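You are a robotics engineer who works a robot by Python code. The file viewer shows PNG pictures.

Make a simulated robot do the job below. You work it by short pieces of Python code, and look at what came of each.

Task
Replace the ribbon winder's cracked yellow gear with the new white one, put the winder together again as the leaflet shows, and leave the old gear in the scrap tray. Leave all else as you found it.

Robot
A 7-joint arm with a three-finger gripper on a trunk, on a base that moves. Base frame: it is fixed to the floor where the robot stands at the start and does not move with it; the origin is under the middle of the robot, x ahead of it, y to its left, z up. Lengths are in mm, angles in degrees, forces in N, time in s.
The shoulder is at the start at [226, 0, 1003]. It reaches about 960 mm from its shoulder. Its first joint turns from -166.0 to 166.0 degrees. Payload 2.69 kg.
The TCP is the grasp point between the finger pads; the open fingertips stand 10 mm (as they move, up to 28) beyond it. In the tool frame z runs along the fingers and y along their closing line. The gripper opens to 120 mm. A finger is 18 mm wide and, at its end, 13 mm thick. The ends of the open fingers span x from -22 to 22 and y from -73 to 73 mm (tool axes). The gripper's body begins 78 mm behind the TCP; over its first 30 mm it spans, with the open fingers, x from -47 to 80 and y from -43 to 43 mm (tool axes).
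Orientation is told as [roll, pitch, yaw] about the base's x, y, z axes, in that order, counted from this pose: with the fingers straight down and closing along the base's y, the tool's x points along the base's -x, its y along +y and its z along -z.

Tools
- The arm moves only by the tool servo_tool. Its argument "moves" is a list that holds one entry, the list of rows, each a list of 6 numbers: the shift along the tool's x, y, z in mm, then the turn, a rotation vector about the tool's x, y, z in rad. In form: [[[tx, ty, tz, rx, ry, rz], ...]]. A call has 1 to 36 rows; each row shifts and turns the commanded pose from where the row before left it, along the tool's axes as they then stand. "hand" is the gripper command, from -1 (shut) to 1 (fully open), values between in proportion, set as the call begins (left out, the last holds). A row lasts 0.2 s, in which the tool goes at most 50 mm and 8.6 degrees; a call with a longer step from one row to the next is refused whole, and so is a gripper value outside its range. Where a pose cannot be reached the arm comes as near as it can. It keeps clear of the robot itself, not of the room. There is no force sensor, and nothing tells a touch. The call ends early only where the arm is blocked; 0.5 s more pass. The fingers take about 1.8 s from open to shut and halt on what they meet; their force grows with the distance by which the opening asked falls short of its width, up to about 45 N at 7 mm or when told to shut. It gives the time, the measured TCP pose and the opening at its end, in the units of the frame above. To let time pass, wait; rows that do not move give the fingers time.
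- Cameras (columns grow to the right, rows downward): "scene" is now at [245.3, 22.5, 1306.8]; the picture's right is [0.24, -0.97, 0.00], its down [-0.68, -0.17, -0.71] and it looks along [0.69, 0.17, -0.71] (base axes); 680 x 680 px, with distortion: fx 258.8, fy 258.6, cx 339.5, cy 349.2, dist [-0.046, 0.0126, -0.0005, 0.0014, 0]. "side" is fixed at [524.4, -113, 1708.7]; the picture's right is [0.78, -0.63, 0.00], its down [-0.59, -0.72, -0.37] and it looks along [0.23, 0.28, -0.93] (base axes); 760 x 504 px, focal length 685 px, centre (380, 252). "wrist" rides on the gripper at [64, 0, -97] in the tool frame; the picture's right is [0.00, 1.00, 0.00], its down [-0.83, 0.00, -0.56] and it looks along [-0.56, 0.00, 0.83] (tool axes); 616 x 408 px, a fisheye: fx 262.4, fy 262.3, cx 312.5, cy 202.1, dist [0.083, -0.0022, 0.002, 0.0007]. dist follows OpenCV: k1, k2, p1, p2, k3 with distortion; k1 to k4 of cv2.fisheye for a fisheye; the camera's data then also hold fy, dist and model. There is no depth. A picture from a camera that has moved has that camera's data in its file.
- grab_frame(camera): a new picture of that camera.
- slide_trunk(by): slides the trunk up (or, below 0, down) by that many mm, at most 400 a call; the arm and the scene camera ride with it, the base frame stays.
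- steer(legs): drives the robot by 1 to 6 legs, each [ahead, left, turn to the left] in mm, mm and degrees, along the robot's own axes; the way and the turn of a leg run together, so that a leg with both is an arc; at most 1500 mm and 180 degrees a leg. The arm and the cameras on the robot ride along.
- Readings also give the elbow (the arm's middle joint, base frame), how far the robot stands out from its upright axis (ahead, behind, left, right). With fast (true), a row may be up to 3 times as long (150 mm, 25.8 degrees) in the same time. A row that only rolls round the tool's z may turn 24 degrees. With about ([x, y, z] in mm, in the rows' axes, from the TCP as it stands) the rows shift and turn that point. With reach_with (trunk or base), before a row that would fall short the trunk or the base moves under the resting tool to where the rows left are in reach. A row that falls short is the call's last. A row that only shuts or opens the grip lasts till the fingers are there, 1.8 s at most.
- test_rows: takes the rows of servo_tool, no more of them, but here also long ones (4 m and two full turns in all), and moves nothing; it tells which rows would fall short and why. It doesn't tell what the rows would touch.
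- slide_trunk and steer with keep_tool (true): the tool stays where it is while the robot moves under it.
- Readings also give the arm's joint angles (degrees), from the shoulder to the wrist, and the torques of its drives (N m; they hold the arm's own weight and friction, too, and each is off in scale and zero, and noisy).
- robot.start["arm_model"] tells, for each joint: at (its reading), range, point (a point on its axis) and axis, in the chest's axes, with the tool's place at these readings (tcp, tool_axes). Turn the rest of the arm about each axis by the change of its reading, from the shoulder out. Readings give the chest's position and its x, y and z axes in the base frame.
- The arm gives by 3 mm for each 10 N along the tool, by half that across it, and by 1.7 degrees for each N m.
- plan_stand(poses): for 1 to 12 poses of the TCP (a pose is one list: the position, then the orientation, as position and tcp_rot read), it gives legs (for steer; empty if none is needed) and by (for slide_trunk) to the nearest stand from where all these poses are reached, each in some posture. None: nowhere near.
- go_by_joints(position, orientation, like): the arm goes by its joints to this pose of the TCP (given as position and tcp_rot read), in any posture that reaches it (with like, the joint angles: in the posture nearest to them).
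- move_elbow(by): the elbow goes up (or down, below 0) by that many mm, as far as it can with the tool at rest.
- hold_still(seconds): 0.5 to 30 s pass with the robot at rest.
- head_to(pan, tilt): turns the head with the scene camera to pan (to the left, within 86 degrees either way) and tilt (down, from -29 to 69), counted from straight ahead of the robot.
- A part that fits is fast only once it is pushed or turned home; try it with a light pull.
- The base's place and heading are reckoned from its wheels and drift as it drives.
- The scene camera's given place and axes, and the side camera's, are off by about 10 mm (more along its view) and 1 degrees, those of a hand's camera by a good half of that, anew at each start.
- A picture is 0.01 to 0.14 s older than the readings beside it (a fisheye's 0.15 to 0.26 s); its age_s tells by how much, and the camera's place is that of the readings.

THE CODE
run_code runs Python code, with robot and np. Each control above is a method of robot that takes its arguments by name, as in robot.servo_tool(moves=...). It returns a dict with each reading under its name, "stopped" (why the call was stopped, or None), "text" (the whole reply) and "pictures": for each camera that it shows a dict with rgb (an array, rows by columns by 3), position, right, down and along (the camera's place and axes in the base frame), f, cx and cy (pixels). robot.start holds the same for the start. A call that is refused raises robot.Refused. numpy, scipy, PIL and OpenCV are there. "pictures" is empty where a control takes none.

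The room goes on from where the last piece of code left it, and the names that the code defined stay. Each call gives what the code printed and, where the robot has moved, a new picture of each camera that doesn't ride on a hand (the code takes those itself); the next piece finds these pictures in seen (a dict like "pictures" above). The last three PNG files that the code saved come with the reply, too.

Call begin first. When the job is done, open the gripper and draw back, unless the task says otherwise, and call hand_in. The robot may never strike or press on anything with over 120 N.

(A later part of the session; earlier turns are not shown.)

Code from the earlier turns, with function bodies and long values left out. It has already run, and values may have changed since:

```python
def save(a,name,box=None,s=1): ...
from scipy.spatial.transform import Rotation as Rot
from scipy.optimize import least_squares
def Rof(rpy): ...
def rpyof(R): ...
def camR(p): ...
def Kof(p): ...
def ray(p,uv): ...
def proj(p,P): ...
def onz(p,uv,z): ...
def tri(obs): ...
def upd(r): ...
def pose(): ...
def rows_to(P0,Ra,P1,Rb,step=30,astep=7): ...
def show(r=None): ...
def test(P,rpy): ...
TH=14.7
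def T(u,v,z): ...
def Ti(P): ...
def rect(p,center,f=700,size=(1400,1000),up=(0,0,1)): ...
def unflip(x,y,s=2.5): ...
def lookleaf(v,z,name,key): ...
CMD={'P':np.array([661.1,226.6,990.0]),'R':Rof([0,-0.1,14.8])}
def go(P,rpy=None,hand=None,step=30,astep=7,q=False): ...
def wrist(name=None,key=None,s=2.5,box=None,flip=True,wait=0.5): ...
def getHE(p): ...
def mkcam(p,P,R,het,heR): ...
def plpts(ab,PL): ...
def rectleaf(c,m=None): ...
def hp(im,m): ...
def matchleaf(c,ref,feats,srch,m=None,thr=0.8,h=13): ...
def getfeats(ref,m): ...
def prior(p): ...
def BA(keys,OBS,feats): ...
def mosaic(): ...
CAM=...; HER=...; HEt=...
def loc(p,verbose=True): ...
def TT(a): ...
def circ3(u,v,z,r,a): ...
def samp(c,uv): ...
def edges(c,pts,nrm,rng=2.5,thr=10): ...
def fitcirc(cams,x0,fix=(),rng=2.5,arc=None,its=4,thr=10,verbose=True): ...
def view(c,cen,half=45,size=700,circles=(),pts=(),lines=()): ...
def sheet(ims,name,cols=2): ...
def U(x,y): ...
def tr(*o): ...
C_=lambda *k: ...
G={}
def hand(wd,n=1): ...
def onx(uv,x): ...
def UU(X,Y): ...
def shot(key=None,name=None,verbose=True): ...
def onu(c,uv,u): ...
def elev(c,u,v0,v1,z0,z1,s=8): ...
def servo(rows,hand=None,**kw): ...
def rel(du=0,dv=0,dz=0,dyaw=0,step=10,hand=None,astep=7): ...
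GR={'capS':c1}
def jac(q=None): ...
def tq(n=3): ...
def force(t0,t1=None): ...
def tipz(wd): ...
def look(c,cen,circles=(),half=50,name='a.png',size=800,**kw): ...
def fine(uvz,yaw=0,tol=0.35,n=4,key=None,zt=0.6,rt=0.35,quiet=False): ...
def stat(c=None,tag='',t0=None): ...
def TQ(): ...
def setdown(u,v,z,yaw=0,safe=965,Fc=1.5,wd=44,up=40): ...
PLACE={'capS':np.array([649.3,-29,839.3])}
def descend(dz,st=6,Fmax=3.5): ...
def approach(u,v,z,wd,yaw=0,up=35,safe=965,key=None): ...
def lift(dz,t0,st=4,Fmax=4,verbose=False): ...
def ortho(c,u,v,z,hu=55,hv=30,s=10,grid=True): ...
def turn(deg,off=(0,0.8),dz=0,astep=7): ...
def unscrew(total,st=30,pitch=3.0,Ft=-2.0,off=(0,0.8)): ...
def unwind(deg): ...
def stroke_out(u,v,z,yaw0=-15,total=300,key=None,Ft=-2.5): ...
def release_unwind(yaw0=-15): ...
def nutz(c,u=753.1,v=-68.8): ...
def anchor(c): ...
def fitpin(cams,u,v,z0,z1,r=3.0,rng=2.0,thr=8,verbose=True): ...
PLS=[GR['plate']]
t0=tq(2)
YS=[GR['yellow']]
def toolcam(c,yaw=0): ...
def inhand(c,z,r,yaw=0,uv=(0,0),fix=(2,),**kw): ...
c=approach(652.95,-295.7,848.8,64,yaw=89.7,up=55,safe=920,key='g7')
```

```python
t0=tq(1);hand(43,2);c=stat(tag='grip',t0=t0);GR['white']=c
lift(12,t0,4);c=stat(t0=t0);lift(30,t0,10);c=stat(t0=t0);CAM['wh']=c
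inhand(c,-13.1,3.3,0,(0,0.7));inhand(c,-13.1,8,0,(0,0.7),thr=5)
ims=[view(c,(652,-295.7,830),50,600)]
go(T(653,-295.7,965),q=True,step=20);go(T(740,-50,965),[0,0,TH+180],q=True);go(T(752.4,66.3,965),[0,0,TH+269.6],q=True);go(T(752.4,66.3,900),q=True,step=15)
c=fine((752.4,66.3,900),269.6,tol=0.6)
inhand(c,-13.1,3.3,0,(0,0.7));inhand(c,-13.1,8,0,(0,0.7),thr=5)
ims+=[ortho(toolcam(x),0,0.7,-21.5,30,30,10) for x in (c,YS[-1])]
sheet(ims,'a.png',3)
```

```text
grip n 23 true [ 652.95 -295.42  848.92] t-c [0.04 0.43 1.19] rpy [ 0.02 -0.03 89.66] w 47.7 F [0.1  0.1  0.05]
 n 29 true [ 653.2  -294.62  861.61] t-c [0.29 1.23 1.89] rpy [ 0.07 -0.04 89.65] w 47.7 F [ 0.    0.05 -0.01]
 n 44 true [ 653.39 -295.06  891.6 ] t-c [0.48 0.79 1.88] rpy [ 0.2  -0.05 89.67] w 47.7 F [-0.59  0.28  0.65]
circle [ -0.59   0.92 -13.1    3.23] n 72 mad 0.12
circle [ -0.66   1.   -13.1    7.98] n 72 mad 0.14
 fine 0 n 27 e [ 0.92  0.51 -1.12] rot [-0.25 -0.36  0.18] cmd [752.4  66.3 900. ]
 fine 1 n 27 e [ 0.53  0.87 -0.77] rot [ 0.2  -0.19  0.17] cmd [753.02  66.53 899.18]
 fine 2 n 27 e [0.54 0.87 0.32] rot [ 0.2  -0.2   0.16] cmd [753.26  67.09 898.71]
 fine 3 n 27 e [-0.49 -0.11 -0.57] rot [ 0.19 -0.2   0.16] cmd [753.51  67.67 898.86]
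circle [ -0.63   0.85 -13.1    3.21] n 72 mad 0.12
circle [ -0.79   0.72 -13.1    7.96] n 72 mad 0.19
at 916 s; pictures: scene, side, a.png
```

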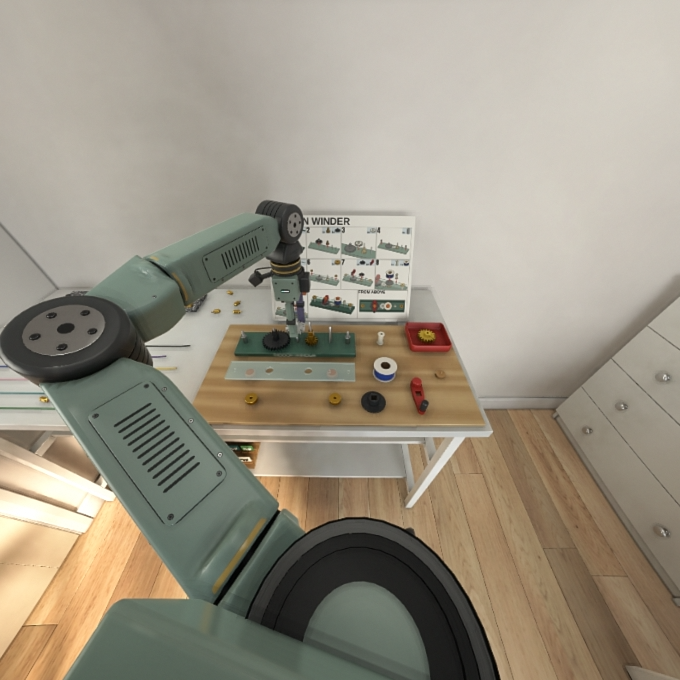

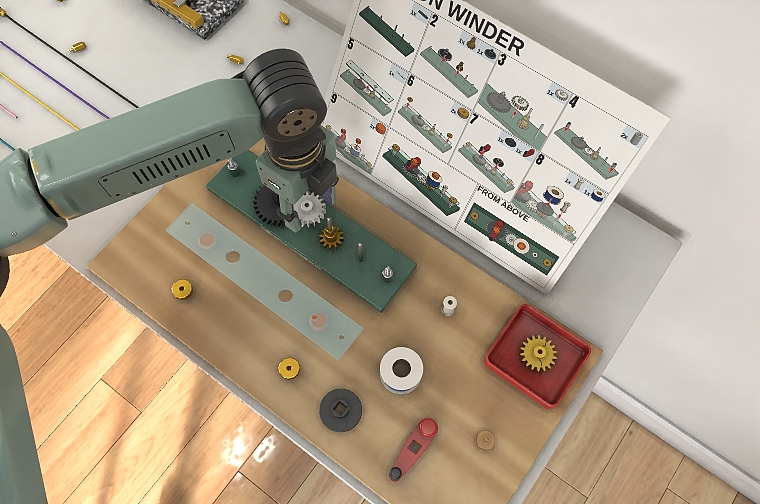

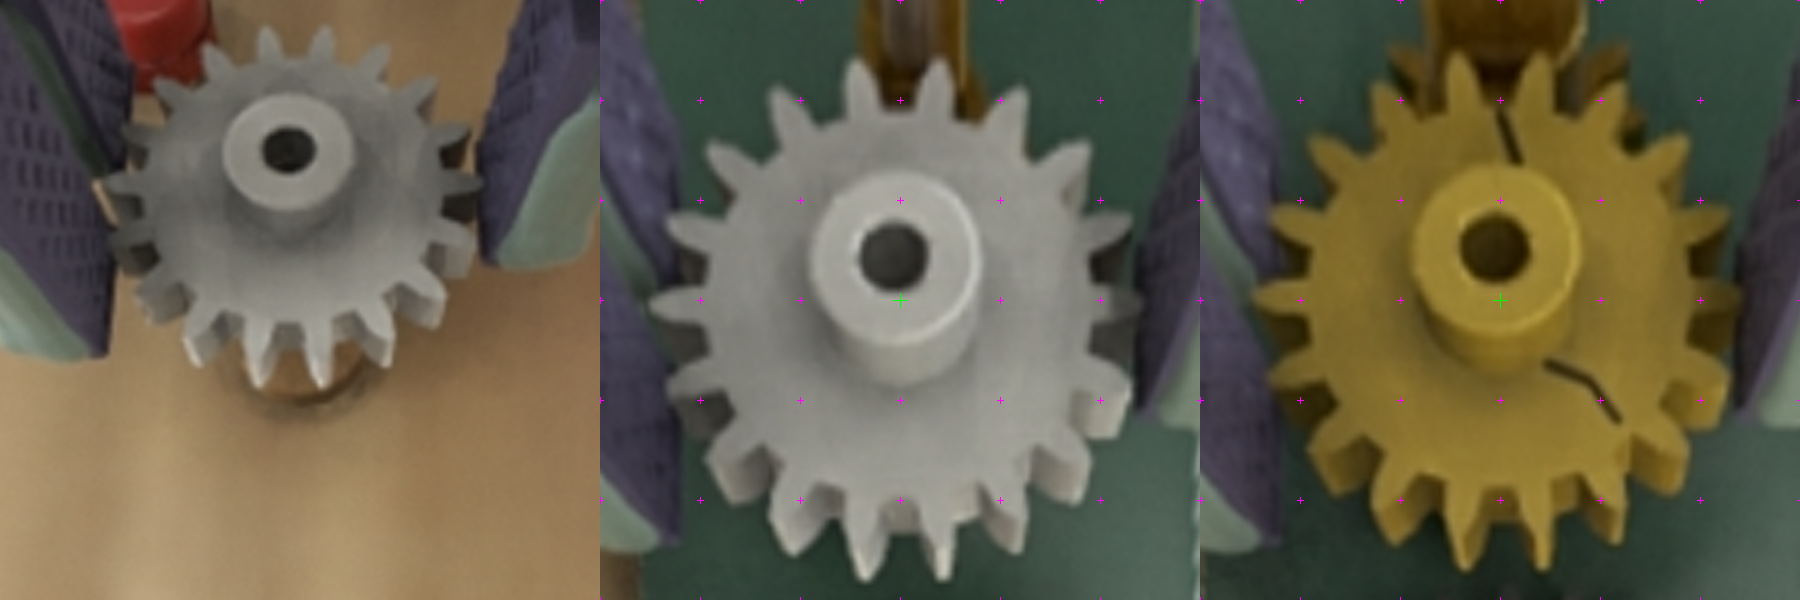

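```python
def ppos(c,off): return Ti(c['P']+c['R']@np.array(off,float))
print([ppos(y,(-0.15,0.75,22)) for y in YS[:6]])
def align(off,uv,z,yaw,n=5,tol=0.5,rt=0.35,zt=1.0,quiet=False):
    for i in range(n):
        c=shot(verbose=False);e=np.r_[np.array(uv)-ppos(c,off)[:2],z-Ti(c['P'])[2]];er=Rot.from_matrix(Rof([0,0,TH+yaw])@c['R'].T).as_rotvec()
        ok=(np.abs(e[:2]).max()<tol and abs(e[2])<zt and np.degrees(np.abs(er).max())<rt) or i==n-1
        if ok or not quiet:print(' align',i,'n',c['n'],'e',e,'rot',np.degrees(er),'cmd',Ti(CMD['P']))
        if c['n']<6: raise RuntimeError('no leaflet')
        if ok:break
        d=e*0.8;d[np.abs(e)<[tol,tol,zt]]=0;er[np.abs(er)<np.radians(rt)]=0
        go(CMD['P']+T(*d),Rot.from_rotvec(er*0.8).as_matrix()@CMD['R'],q=True)
    return c
def insert(zend,off,uv,t0,st=1.5,Fmax=4,relax=True,maxn=40,keep=None):
    for i in range(maxn):
        rel(dz=-st);c=shot(verbose=False);F=force(t0);pp=ppos(c,off);z=Ti(c['P'])[2]
        if keep is not None:keep.append(c)
        print('  z %.1f'%z,'e',pp[:2]-uv,'F',F.round(1),'n',c['n'],'t-c',Ti(c['P']-CMD['P']).round(1))
        if F[2]>Fmax or z<zend-1.5:break
        if relax and np.abs(F[:2]).max()>2.5:
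            d=np.where(np.abs(F[:2])>2.5,np.sign(F[:2])*0.5,0);rel(d[0],d[1],0)
    return c,F
offW=(0.62,0.87,30);uvW=np.array([753.02,66.2])
descend(18);c=align(offW,uvW,880,269.55)
t0=tq(2);WS=[c]
c,F=insert(857.4,offW,uvW,t0,st=2,keep=WS)
sheet([view(x,(753.1,66.2,838),50,600) for x in (WS[0],WS[len(WS)//2],WS[-1])],'a.png',3)
```

```text
[array([753.28,  66.7 , 835.38]), array([753.06,  66.23, 836.39]), array([753.03,  66.23, 839.82]), array([753.06,  66.32, 843.68]), array([752.85,  66.16, 847.74]), array([752.86,  66.15, 851.63])]
 align 0 n 22 e [-0.47 -0.62 -1.86] rot [ 0.21 -0.2   0.11] cmd [753.51  67.67 880.86]
 align 1 n 22 e [-0.49 -0.58 -0.6 ] rot [ 0.19 -0.14  0.1 ] cmd [753.51  67.17 879.37]
 align 2 n 22 e [-0.5  -0.57 -0.64] rot [ 0.18 -0.13  0.09] cmd [753.51  66.71 879.37]
 align 3 n 22 e [-0.51  0.45 -0.69] rot [ 0.19 -0.18  0.1 ] cmd [753.51  66.25 879.37]
 align 4 n 22 e [-0.52  0.42 -0.63] rot [ 0.21 -0.17  0.1 ] cmd [753.1   66.25 879.37]
  z 878.3 e [-0.43 -0.46] F [-0.2  0.  -0.1] n 19 t-c [-1.3 -1.   0.9]
  z 876.9 e [-0.34 -0.46] F [-0.2  0.1  0.2] n 19 t-c [-1.2 -1.   1.5]
  z 875.4 e [-0.3  -0.47] F [-0.2  0.1 -0.1] n 19 t-c [-1.2 -1.   2. ]
  z 872.8 e [-0.3  -0.37] F [0.1 0.2 0. ] n 19 t-c [-1.2 -0.9  1.4]
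  z 871.3 e [-0.24 -0.38] F [-0.3  0.   0.1] n 19 t-c [-1.2 -0.9  1.9]
  z 868.5 e [-0.26 -0.27] F [-0.   0.2  0. ] n 19 t-c [-1.2 -0.8  1.2]
  z 867.0 e [-0.14 -0.24] F [-0.   0.1 -0.1] n 17 t-c [-1.1 -0.8  1.6]
  z 864.6 e [-0.05 -0.12] F [ 0.3  0.  -0.9] n 17 t-c [-1.1 -0.6  1.2]
  z 861.9 e [-0.1   0.09] F [ 0.1  0.2 -0.3] n 17 t-c [-1.1 -0.4  0.5]
  z 860.2 e [-0.19 -0.11] F [ 0.3  0.2 -0.4] n 16 t-c [-1.1 -0.7  0.8]
  z 858.2 e [-0.22 -0.11] F [ 0.4  0.2 -0.3] n 16 t-c [-1.1 -0.7  0.8]
  z 856.4 e [-0.4  -0.25] F [3.1 0.  0.9] n 16 t-c [-1.4 -0.8  1. ]
  z 856.1 e [-0.21 -0.01] F [ 0.7 -0.3  6.3] n 16 t-c [-1.7 -0.5  2.8]
at 937 s; pictures: scene, side, a.png
```

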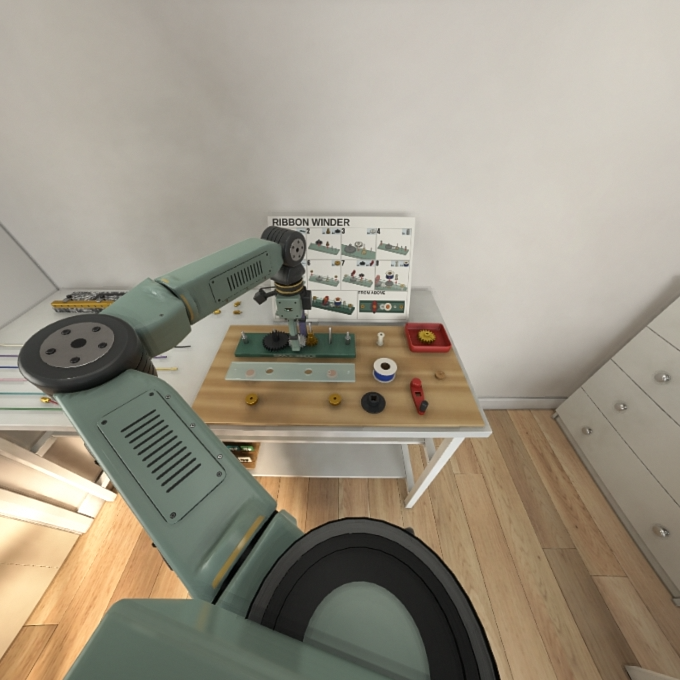

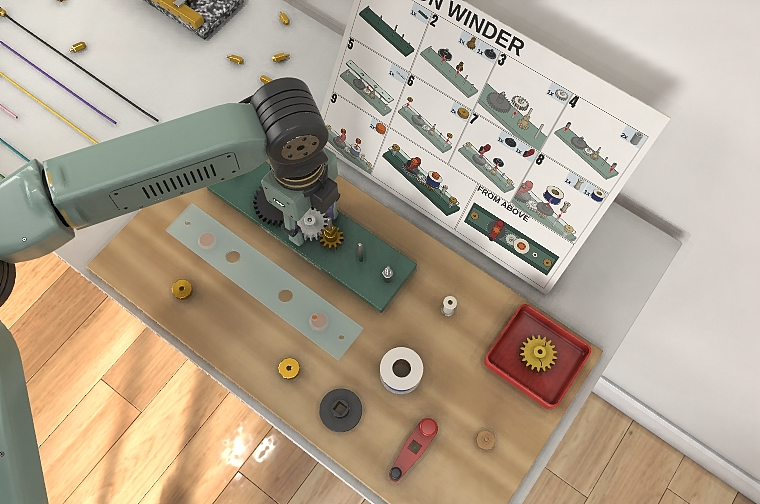

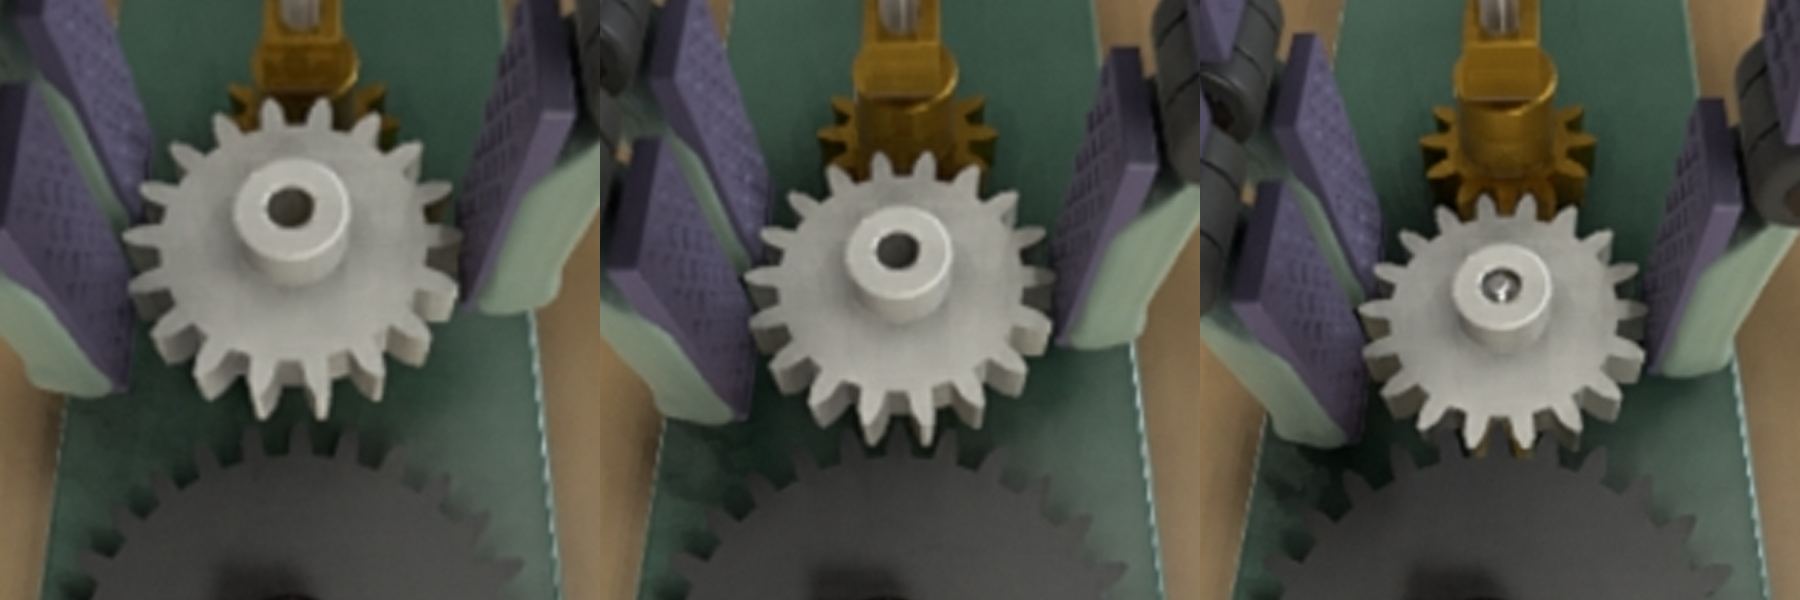

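```python
rel(dz=1.5);hand(64);c=stat();fitcirc([c],(753.1,66.2,844.3,8),fix=(1,))
rel(dz=25,step=6);rel(dz=35,step=12);rel(dv=-55);c=shot('y6')
sheet([ortho(c,753.2,75,835.5,42,85,8)],'b.png',1)
hand(72);go(T(649.6,71.5,915),[0,0,TH+269.5],q=True);go(T(649.6,71.5,890.5),q=True);c=fine((649.12,70.55,890.5),269.5,tol=0.6,key='plp3')
hz=[fitcirc([x],(649.5,124,829,10),fix=(2,)) for x in (c,CAM['plp2'])]
descend(43);c=shot('plp4')
for x in (c,CAM['plp1'],CAM['plp0'],PLS[-1],PLS[3]):inhand(x,-17,10,0,(-53,0))
sheet([view(toolcam(x),(0,0,-17),100,700) for x in (c,CAM['plp1'])],'a.png',2)
```

```text
n 16 true [751.85  65.66 855.32] t-c [-1.75 -0.59  0.45] rpy [  0.03  -0.21 -90.59] w 64.2 F 
circle [752.47  66.2  843.04   7.96] n 72 mad 0.19
loc n 33 rms 0.06 tcp [753.14   9.62 916.82] rpy [ -0.18  -0.11 -90.53] -cmd [-0.46 -1.63  1.95]
 fine 0 n 23 e [ 0.45  0.59 -1.66] rot [-0.04 -0.18  0.07] cmd [649.6  71.5 890.5]
 fine 1 n 22 e [ 0.38 -0.54 -0.5 ] rot [-0.04 -0.14  0.08] cmd [649.8   71.79 889.14]
circle [647.69 128.13 829.     9.56] n 72 mad 0.12
circle [650.15 123.85 829.     9.53] n 72 mad 0.12
loc n 6 rms 0.04 tcp [649.25  71.49 847.62] rpy [  0.01   0.07 -90.63] -cmd [-0.56 -0.3   1.49]
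circle [-57.35  -2.52 -17.     9.25] n 72 mad 0.17
circle [-53.96  -0.12 -17.     9.46] n 72 mad 0.13
circle [-54.04  -0.13 -17.     9.37] n 72 mad 0.14
circle [-54.03  -0.1  -17.     9.32] n 72 mad 0.12
circle [-54.04  -0.07 -17.     9.3 ] n 70 mad 0.11
at 953 s; pictures: scene, side, b.png, a.png
```

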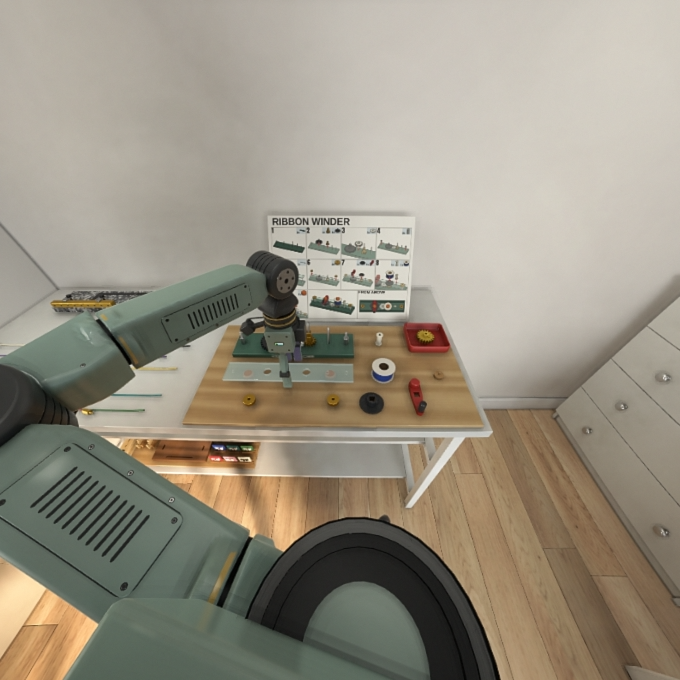

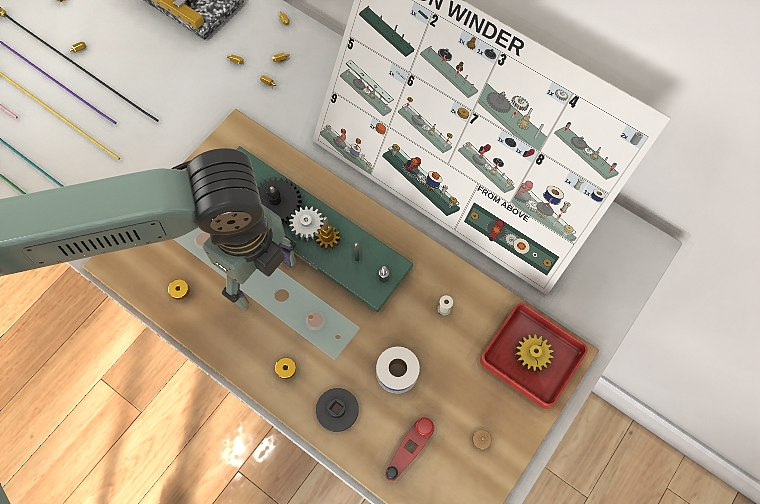

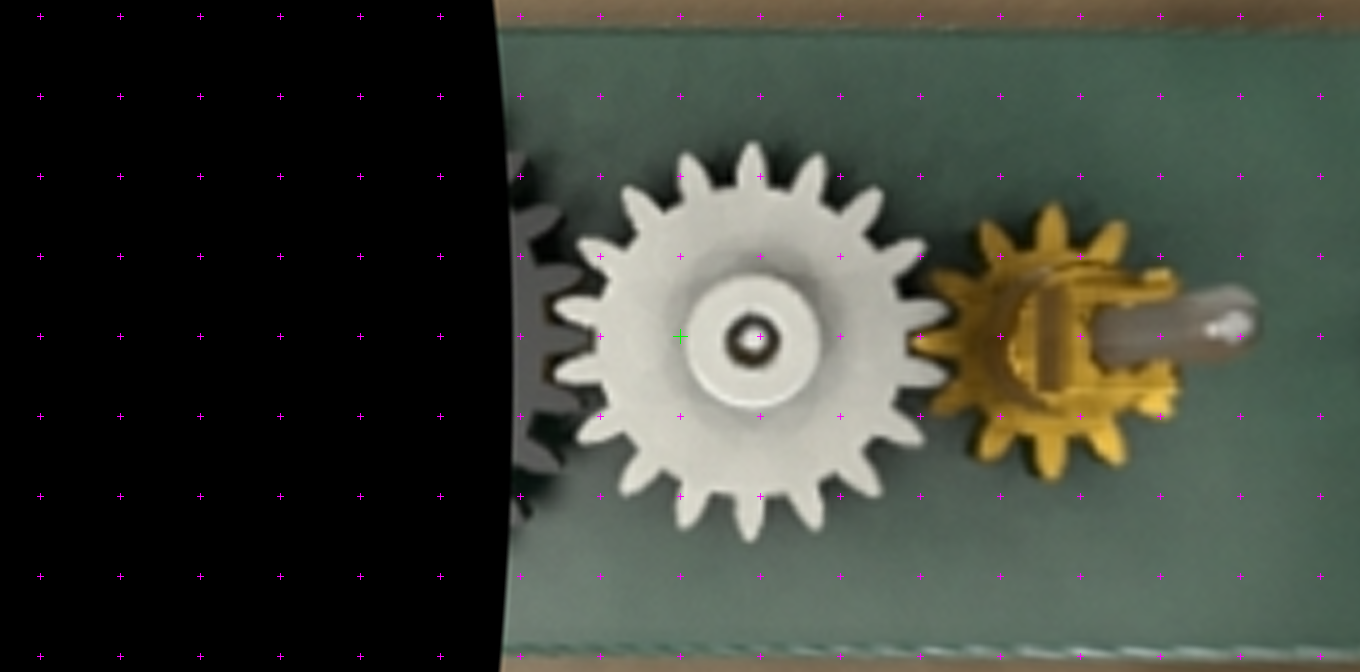

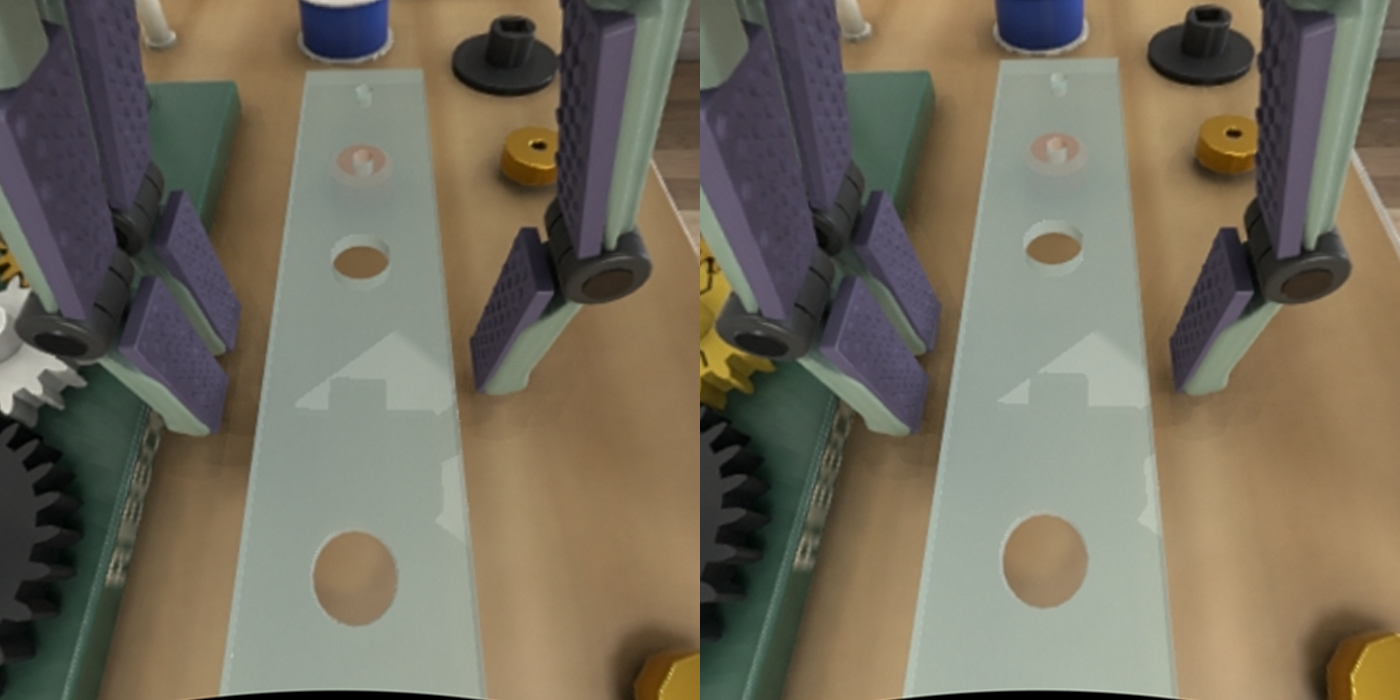

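```python
rel(dz=30,step=8);go(T(650,71,965),q=True,step=20);hand(120)
go(T(753,140,965),q=True);go(T(751,140,935),q=True);shot('r0')
go(T(751,20,935),q=True);shot('r1')
go(T(751,-70,935),q=True);shot('r2')
go(T(751,-40,950),[0,0,TH+135],q=True);go(T(751,-40,935),[0,0,TH+90],q=True);shot('r3')
go(T(751,60,935),q=True);shot('r4')
go(T(751,170,935),q=True);shot('r5')
for i,(a,b) in enumerate([((760,200,930),(0,0,10)),((760,120,930),(0,0,0)),((760,30,935),(0,0,0)),((760,-50,930),(0,0,0)),((690,-40,930),(0,-25,0)),((690,80,915),(0,-25,0)),((690,180,915),(0,-25,0))]):
    go(T(*a),[b[0],b[1],TH+b[2]],q=True);shot('q%db'%i)
sheet([elev(CAM['q4b'],751,90,-90,820,905,8),elev(CAM['q6b'],751.5,230,50,820,905,8)],'b.png',1)
sheet([ortho(CAM[k],751,v,863,20,20,12) for k,v in (('q0b',212),('r5',212),('q1b',127),('r0',127),('q3b',-64),('r3',-64))],'a.png',3)
```

```text
loc n 37 rms 0.06 tcp [750.03 137.02 937.16] rpy [ -0.08   0.08 -90.51] -cmd [-0.97 -2.98  2.16]
loc n 28 rms 0.04 tcp [750.1   18.96 935.85] rpy [ -0.04   0.09 -90.49] -cmd [-0.9  -1.04  0.85]
loc n 13 rms 0.04 tcp [749.37 -71.3  935.23] rpy [ -0.14   0.05 -90.54] -cmd [-1.63 -1.3   0.23]
loc n 30 rms 0.04 tcp [750.33 -40.71 936.61] rpy [ 0.09 -0.27 90.23] -cmd [-0.67 -0.71  1.61]
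loc n 23 rms 0.04 tcp [749.99  59.44 937.83] rpy [ 0.05 -0.17 90.19] -cmd [-1.01 -0.56  2.83]
loc n 10 rms 0.04 tcp [748.79 169.34 936.36] rpy [ 0.08 -0.12 89.92] -cmd [-2.21 -0.66  1.36]
loc n 25 rms 0.05 tcp [759.68 199.62 931.91] rpy [0.08 0.19 9.93] -cmd [-0.32 -0.38  1.91]
loc n 55 rms 0.04 tcp [760.94 119.54 931.38] rpy [0.28 0.16 0.09] -cmd [ 0.94 -0.46  1.38]
loc n 62 rms 0.04 tcp [760.03  30.01 935.38] rpy [0.27 0.15 0.09] -cmd [0.03 0.01 0.38]
loc n 65 rms 0.04 tcp [761.07 -49.55 930.49] rpy [0.27 0.17 0.07] -cmd [1.07 0.45 0.49]
loc n 151 rms 0.05 tcp [689.84 -39.45 931.2 ] rpy [ -0.04 -24.77   0.03] -cmd [-0.16  0.55  1.2 ]
loc n 88 rms 0.06 tcp [688.89  79.78 917.14] rpy [  0.38 -24.74  -0.24] -cmd [-1.11 -0.22  2.14]
loc n 76 rms 0.05 tcp [689.42 179.3  916.88] rpy [  0.35 -24.72  -0.27] -cmd [-0.58 -0.7   1.88]
at 987 s; pictures: scene, side, b.png, a.png
```

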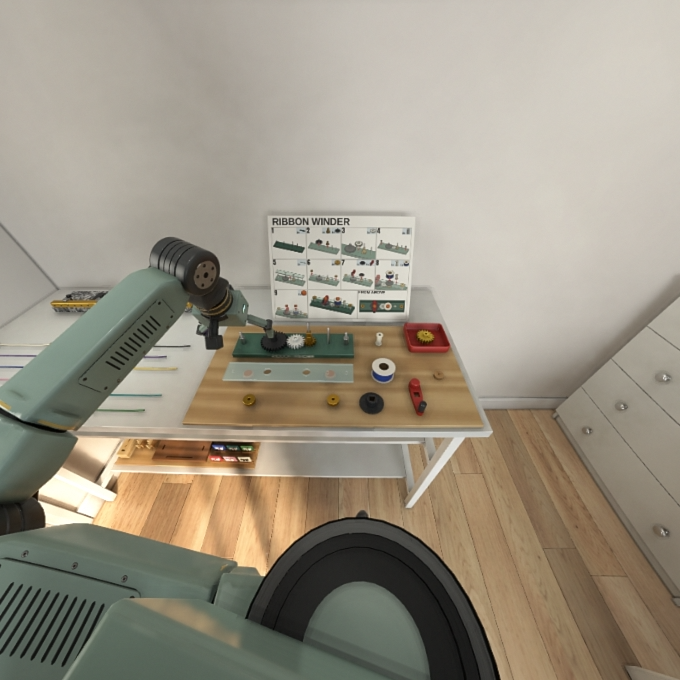

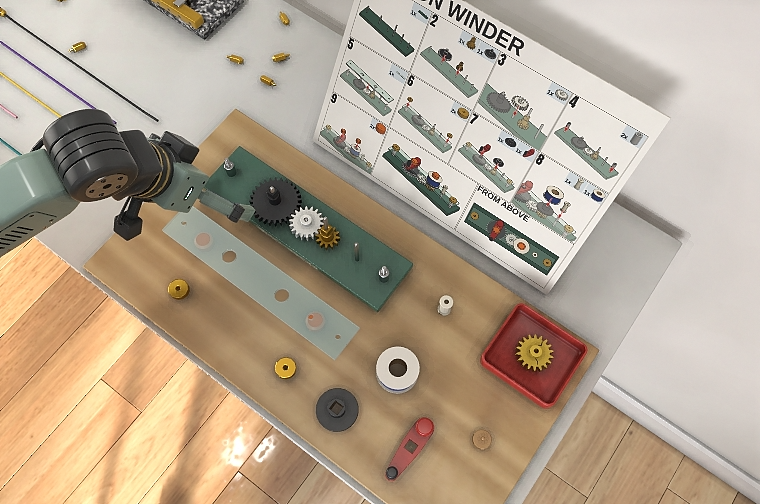

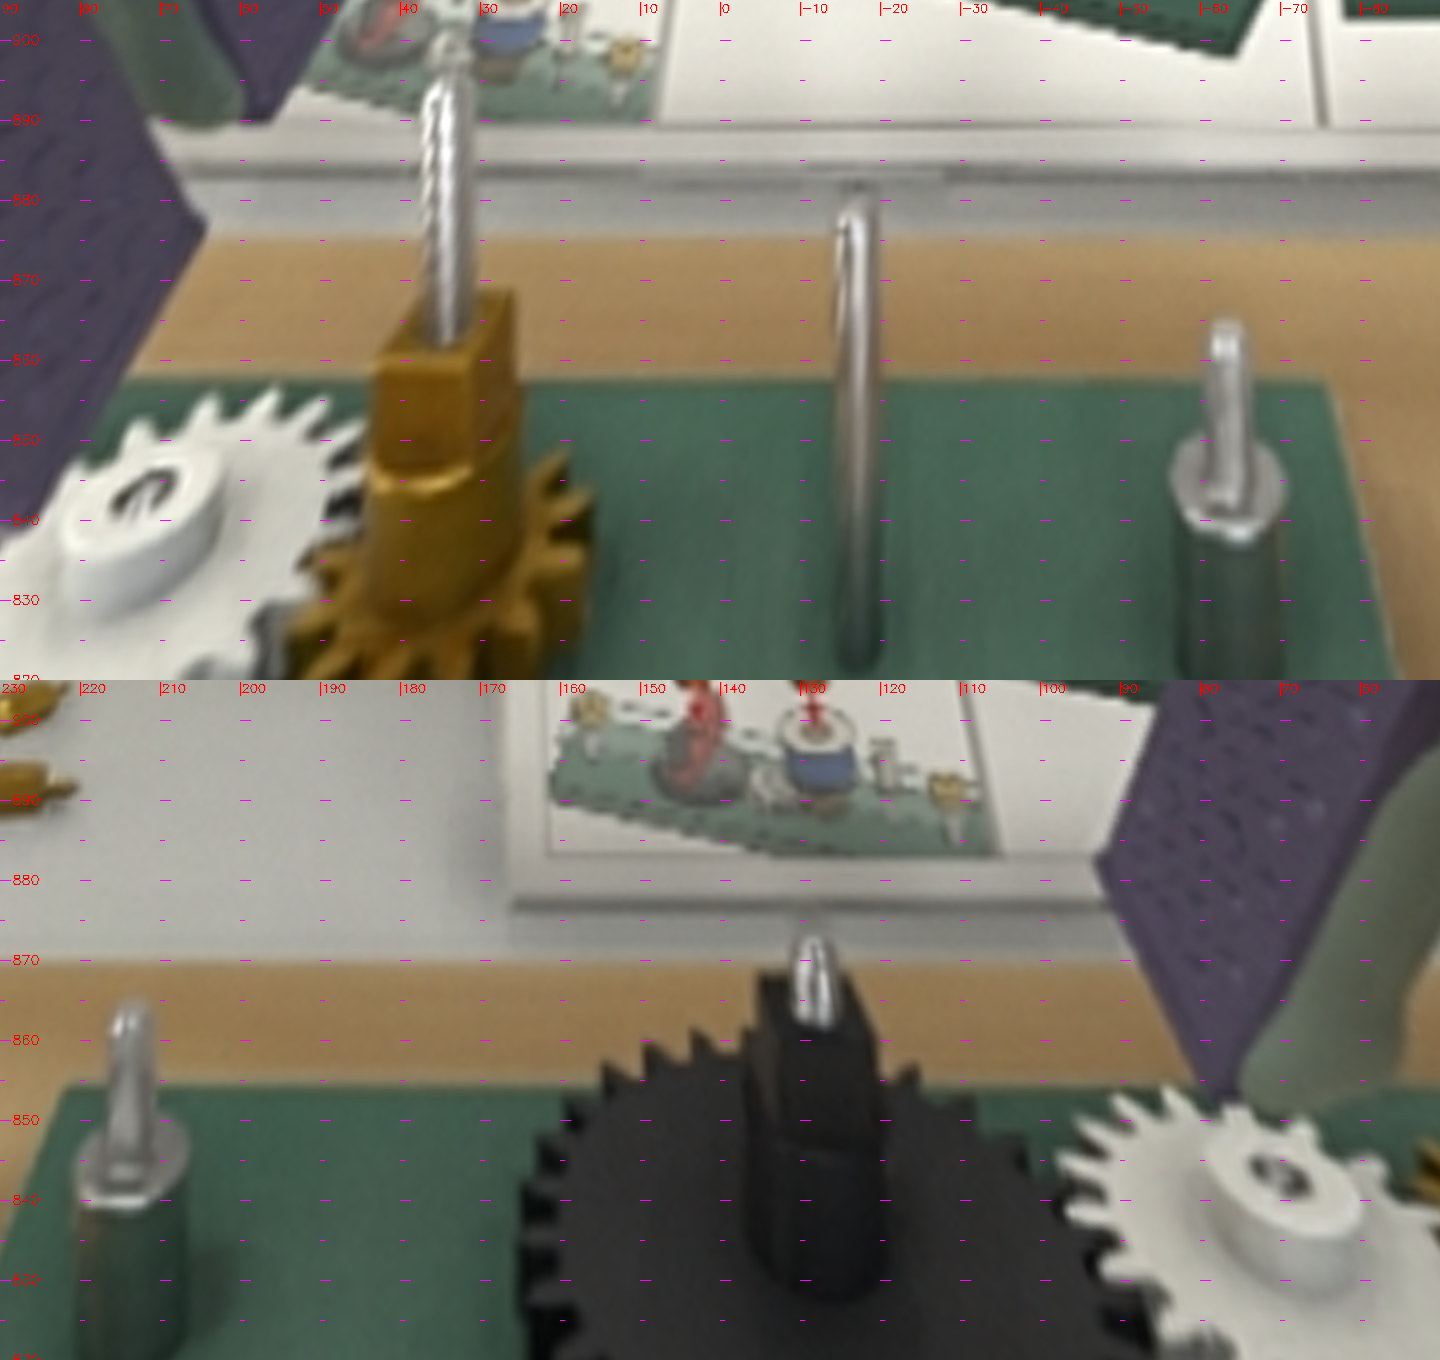

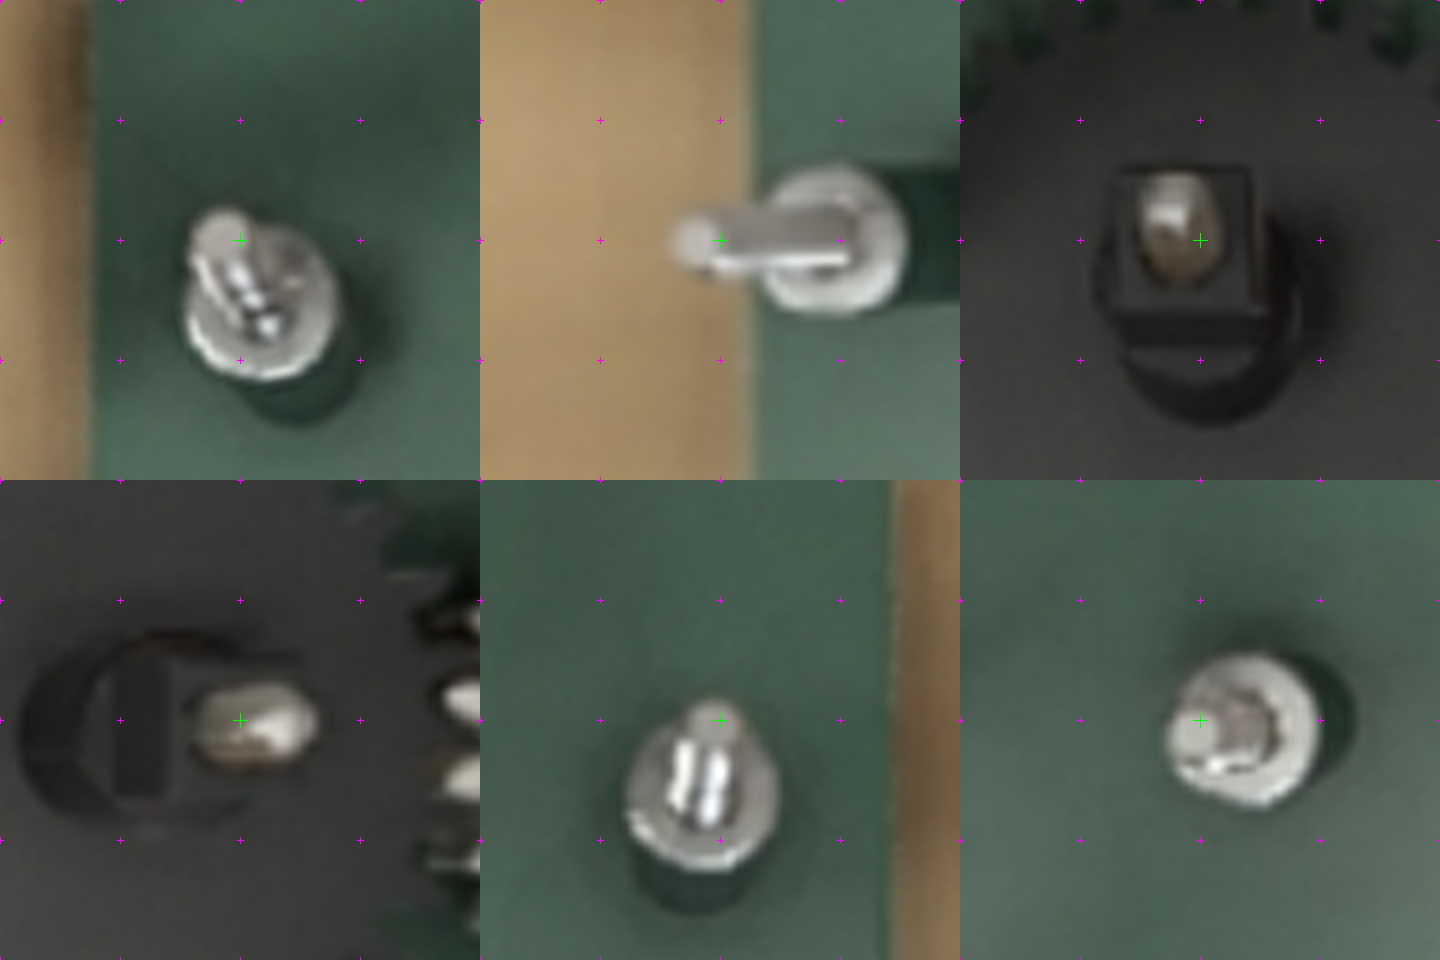

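```python
print('studs');
a=fitcirc(C_('q0b','q1b','r5','q6b'),(750.9,213.4,863,2),rng=1.5);b=fitcirc(C_('q3b','r3','r2','q4b','r1'),(750.6,-63.4,863,2),rng=1.5)
print('spacers');fitcirc(C_('q0b','q1b','r5','q6b'),(750.9,213.4,845.5,7),arc=(-100,100));fitcirc(C_('q3b','r3','r2','q4b','r1'),(750.6,-63.4,845.5,7),arc=(-100,100))
print('white hub');fitcirc(C_('q1b','q2b','r0','r1','r4','q5b'),(750.7,70.8,843.5,3.3))
fitpin(C_('q2b','q3b','r3','r1','r2','q4b','q5b'),750.6,-17.5,835,872)
fitpin(C_('q1b','q3b','r3','r0','r2','q4b','q5b'),750.7,33.5,870,890)
def sqpts(u,v,z,h,ang):
    a=np.radians(ang);R=np.array([[np.cos(a),-np.sin(a)],[np.sin(a),np.cos(a)]]);P=[];N=[]
    for k in range(4):
        Rk=np.linalg.matrix_power(np.array([[0,-1],[1,0]]),k)
        for s in np.linspace(-0.7,0.7,9):P.append(R@Rk@np.array([h,s*h]));N.append(R@Rk@np.array([0,1.]))
    P=np.array(P)+[u,v];return TT(np.c_[P,np.full(len(P),z)]),TT(np.c_[np.array(N),np.zeros(len(P))])
def fitsq(cams,x0,fix=(),rng=2,thr=3,verbose=True):
    x=np.array(x0,float);free=[i for i in range(5) if i not in fix]
    for it in range(4):
        D=[]
        for c in cams:
            P,Tn=sqpts(*x);p0=proj(c,P);t=proj(c,P+0.1*Tn)-p0;nr=np.c_[t[:,1],-t[:,0]];nr/=np.linalg.norm(nr,axis=1)[:,None]
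            e,ok=edges(c,p0,nr,rng if it<2 else 1.1,thr);D.append((c,ok,e,nr))
        def f(y):
            z=x.copy();z[free]=y;P,_=sqpts(*z);return np.concatenate([((proj(c,P)-e)*nr).sum(1)[ok] for c,ok,e,nr in D])
        s=least_squares(f,x[free],loss='cauchy',f_scale=0.3);x[free]=s.x
    if verbose:print('square',x,'n',len(s.fun),'mad %.2f'%np.median(np.abs(s.fun)))
    return x
def sqline(x):
    u,v,z,h,a=x;a=np.radians(a+45+90*np.arange(5));return np.c_[u+h*2**.5*np.cos(a),v+h*2**.5*np.sin(a),np.full(5,z)]
SQ={'C':fitsq(C_('q1b','r0','r5','r4','q6b','q5b'),(750.8,128.1,865,6,-0.5)),'S':fitsq(C_('q2b','r1','r4','r3','q4b','q5b'),(750.7,33.5,865,6,-0.3))}
sheet([view(CAM[k],SQ[s][:3],16,450,lines=[sqline(SQ[s])]) for k,s in (('q1b','C'),('r0','C'),('r5','C'),('q6b','C'),('q2b','S'),('r1','S'),('r4','S'),('q4b','S'))],'a.png',4)
_go=go
def go(P,rpy=None,hand=None,step=30,astep=7,q=False):
    a,b=Ti(CMD['P']),Ti(P)
    if np.hypot(*(a-b)[:2])>12 and min(a[2],b[2])<933 and max(a[0],b[0])>670 and not globals().get('LOWOK'): raise RuntimeError('low traverse')
    return _go(P,rpy,hand,step,astep,q)
```

```text
studs
circle [750.86 213.28 863.79   2.03] n 253 mad 0.25
circle [750.07 -63.56 864.18   1.96] n 322 mad 0.26
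spacers
circle [750.57 213.17 845.58   7.01] n 164 mad 0.14
circle [749.64 -63.48 845.4    6.86] n 205 mad 0.25
white hub
circle [749.89  70.83 844.32   3.2 ] n 432 mad 0.15
pin [750.04 -17.54   2.97] n 95 mad 0.18
pin [750.34  33.45   2.97] n 86 mad 0.14
square [750.6  128.57 864.88   6.09   0.41] n 156 mad 0.19
square [749.9   33.78 864.64   6.07  -2.08] n 174 mad 0.28
at 987 s; pictures: a.png
```

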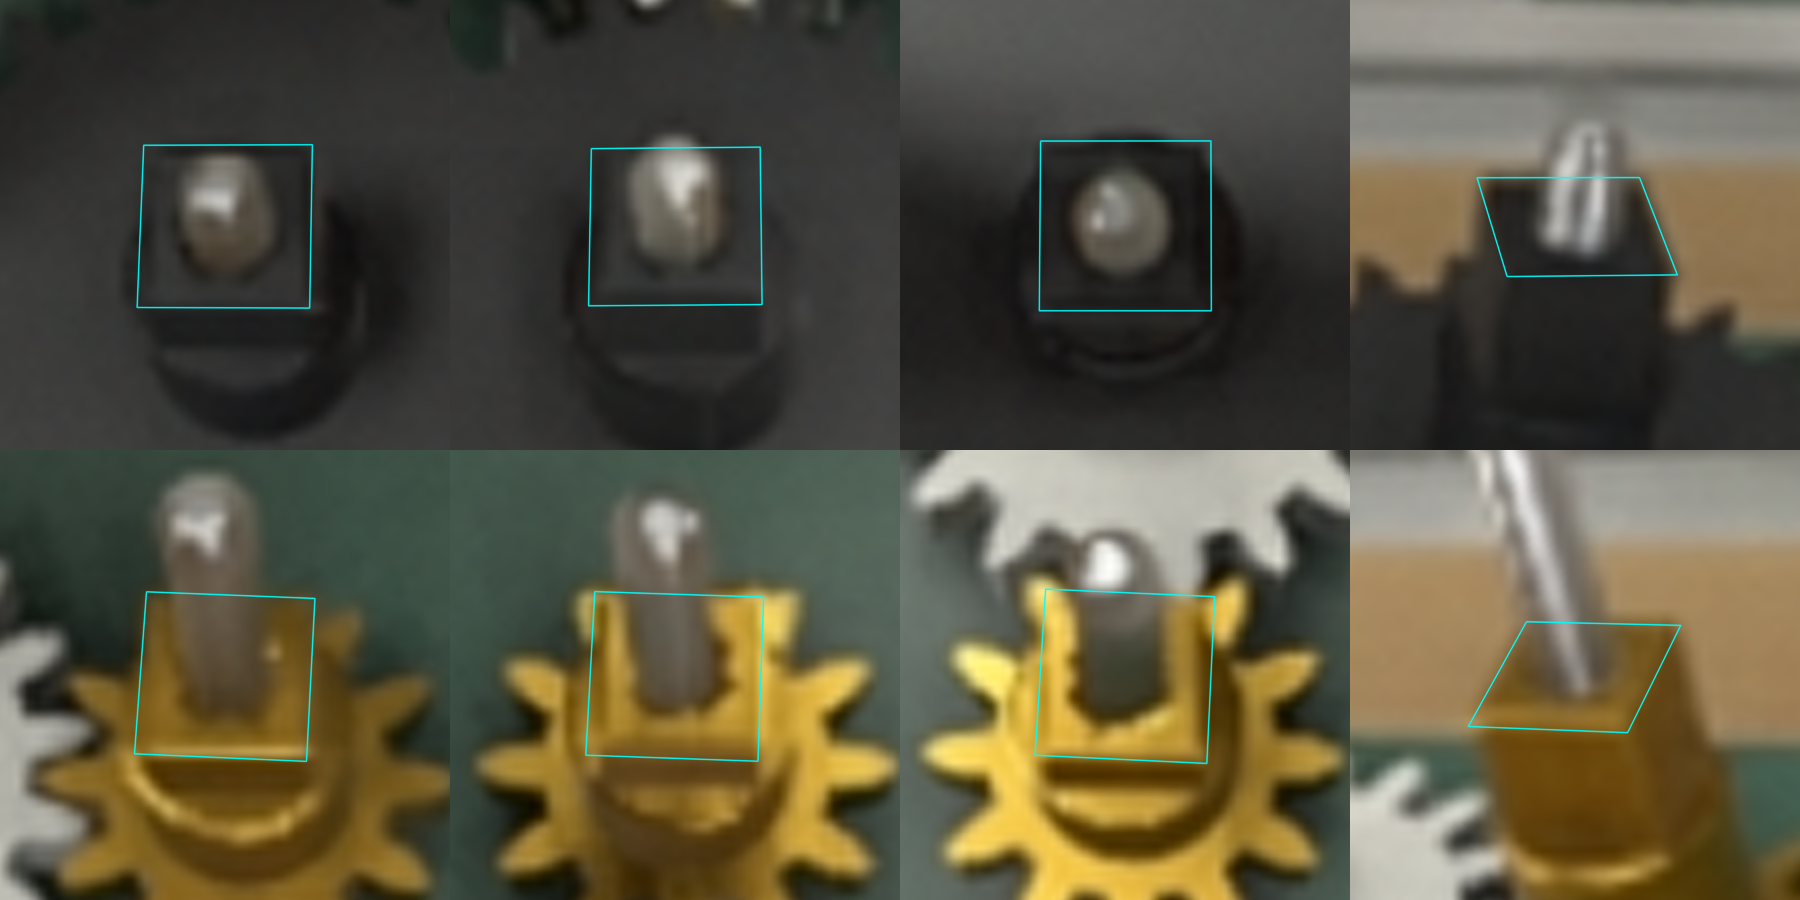

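```python
PINS={'R':(749.9,-63.5),'r':(750.0,-17.55),'S':(750.2,33.45),'I':(750.2,70.8),'C':(750.45,128.2),'L':(750.75,213.3)}
go(T(690,180,965),q=True);go(T(660,100,965),[0,0,TH+100],q=True);hand(72);go(T(647,75,965),[0,0,TH+200],q=True)
go(T(647,75,965),[0,0,TH+269.6],q=True);go(T(647,75,891),q=True,step=20)
c=fine((646.85,74.85,890.5),269.6,tol=0.55,quiet=True)
descend(44.5)
def track(c,z,r,uv,yaw=270):
    x=inhand(c,z,r,0,uv);d=x[:2]-np.array(uv);a=np.radians(yaw);return np.array([np.cos(a)*d[0]-np.sin(a)*d[1],np.sin(a)*d[0]+np.cos(a)*d[1]])
for i in range(3):
    c=shot('plp5');d=track(c,-17,9.4,(-54.04,-0.1));print(d)
    if np.abs(d).max()<0.6:break
    rel(*(d*0.8))
sheet([view(toolcam(x),(0,0,-17),100,700) for x in (c,CAM['plp1'])],'a.png',2)
```

```text
fine 1 n 23 e [ 0.23  0.26 -0.36] rot [ 0.24 -0.26 -0.01] cmd [647.95  77.06 890.08]
loc n 0 rms 0.00 tcp [647.15  76.92 846.03] rpy [ -0.12  -0.02 -90.37] -cmd [-0.8  -0.14  0.45]
circle [-52.66   0.66 -17.     9.37] n 72 mad 0.13
[ 0.76 -1.38]
loc n 0 rms 0.00 tcp [647.97  75.78 846.51] rpy [ -0.14   0.   -90.35] -cmd [-0.59 -0.18  0.93]
circle [-54.04  -0.34 -17.     9.29] n 70 mad 0.13
[-0.24 -0.  ]
at 1009 s; pictures: scene, side, a.png
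```

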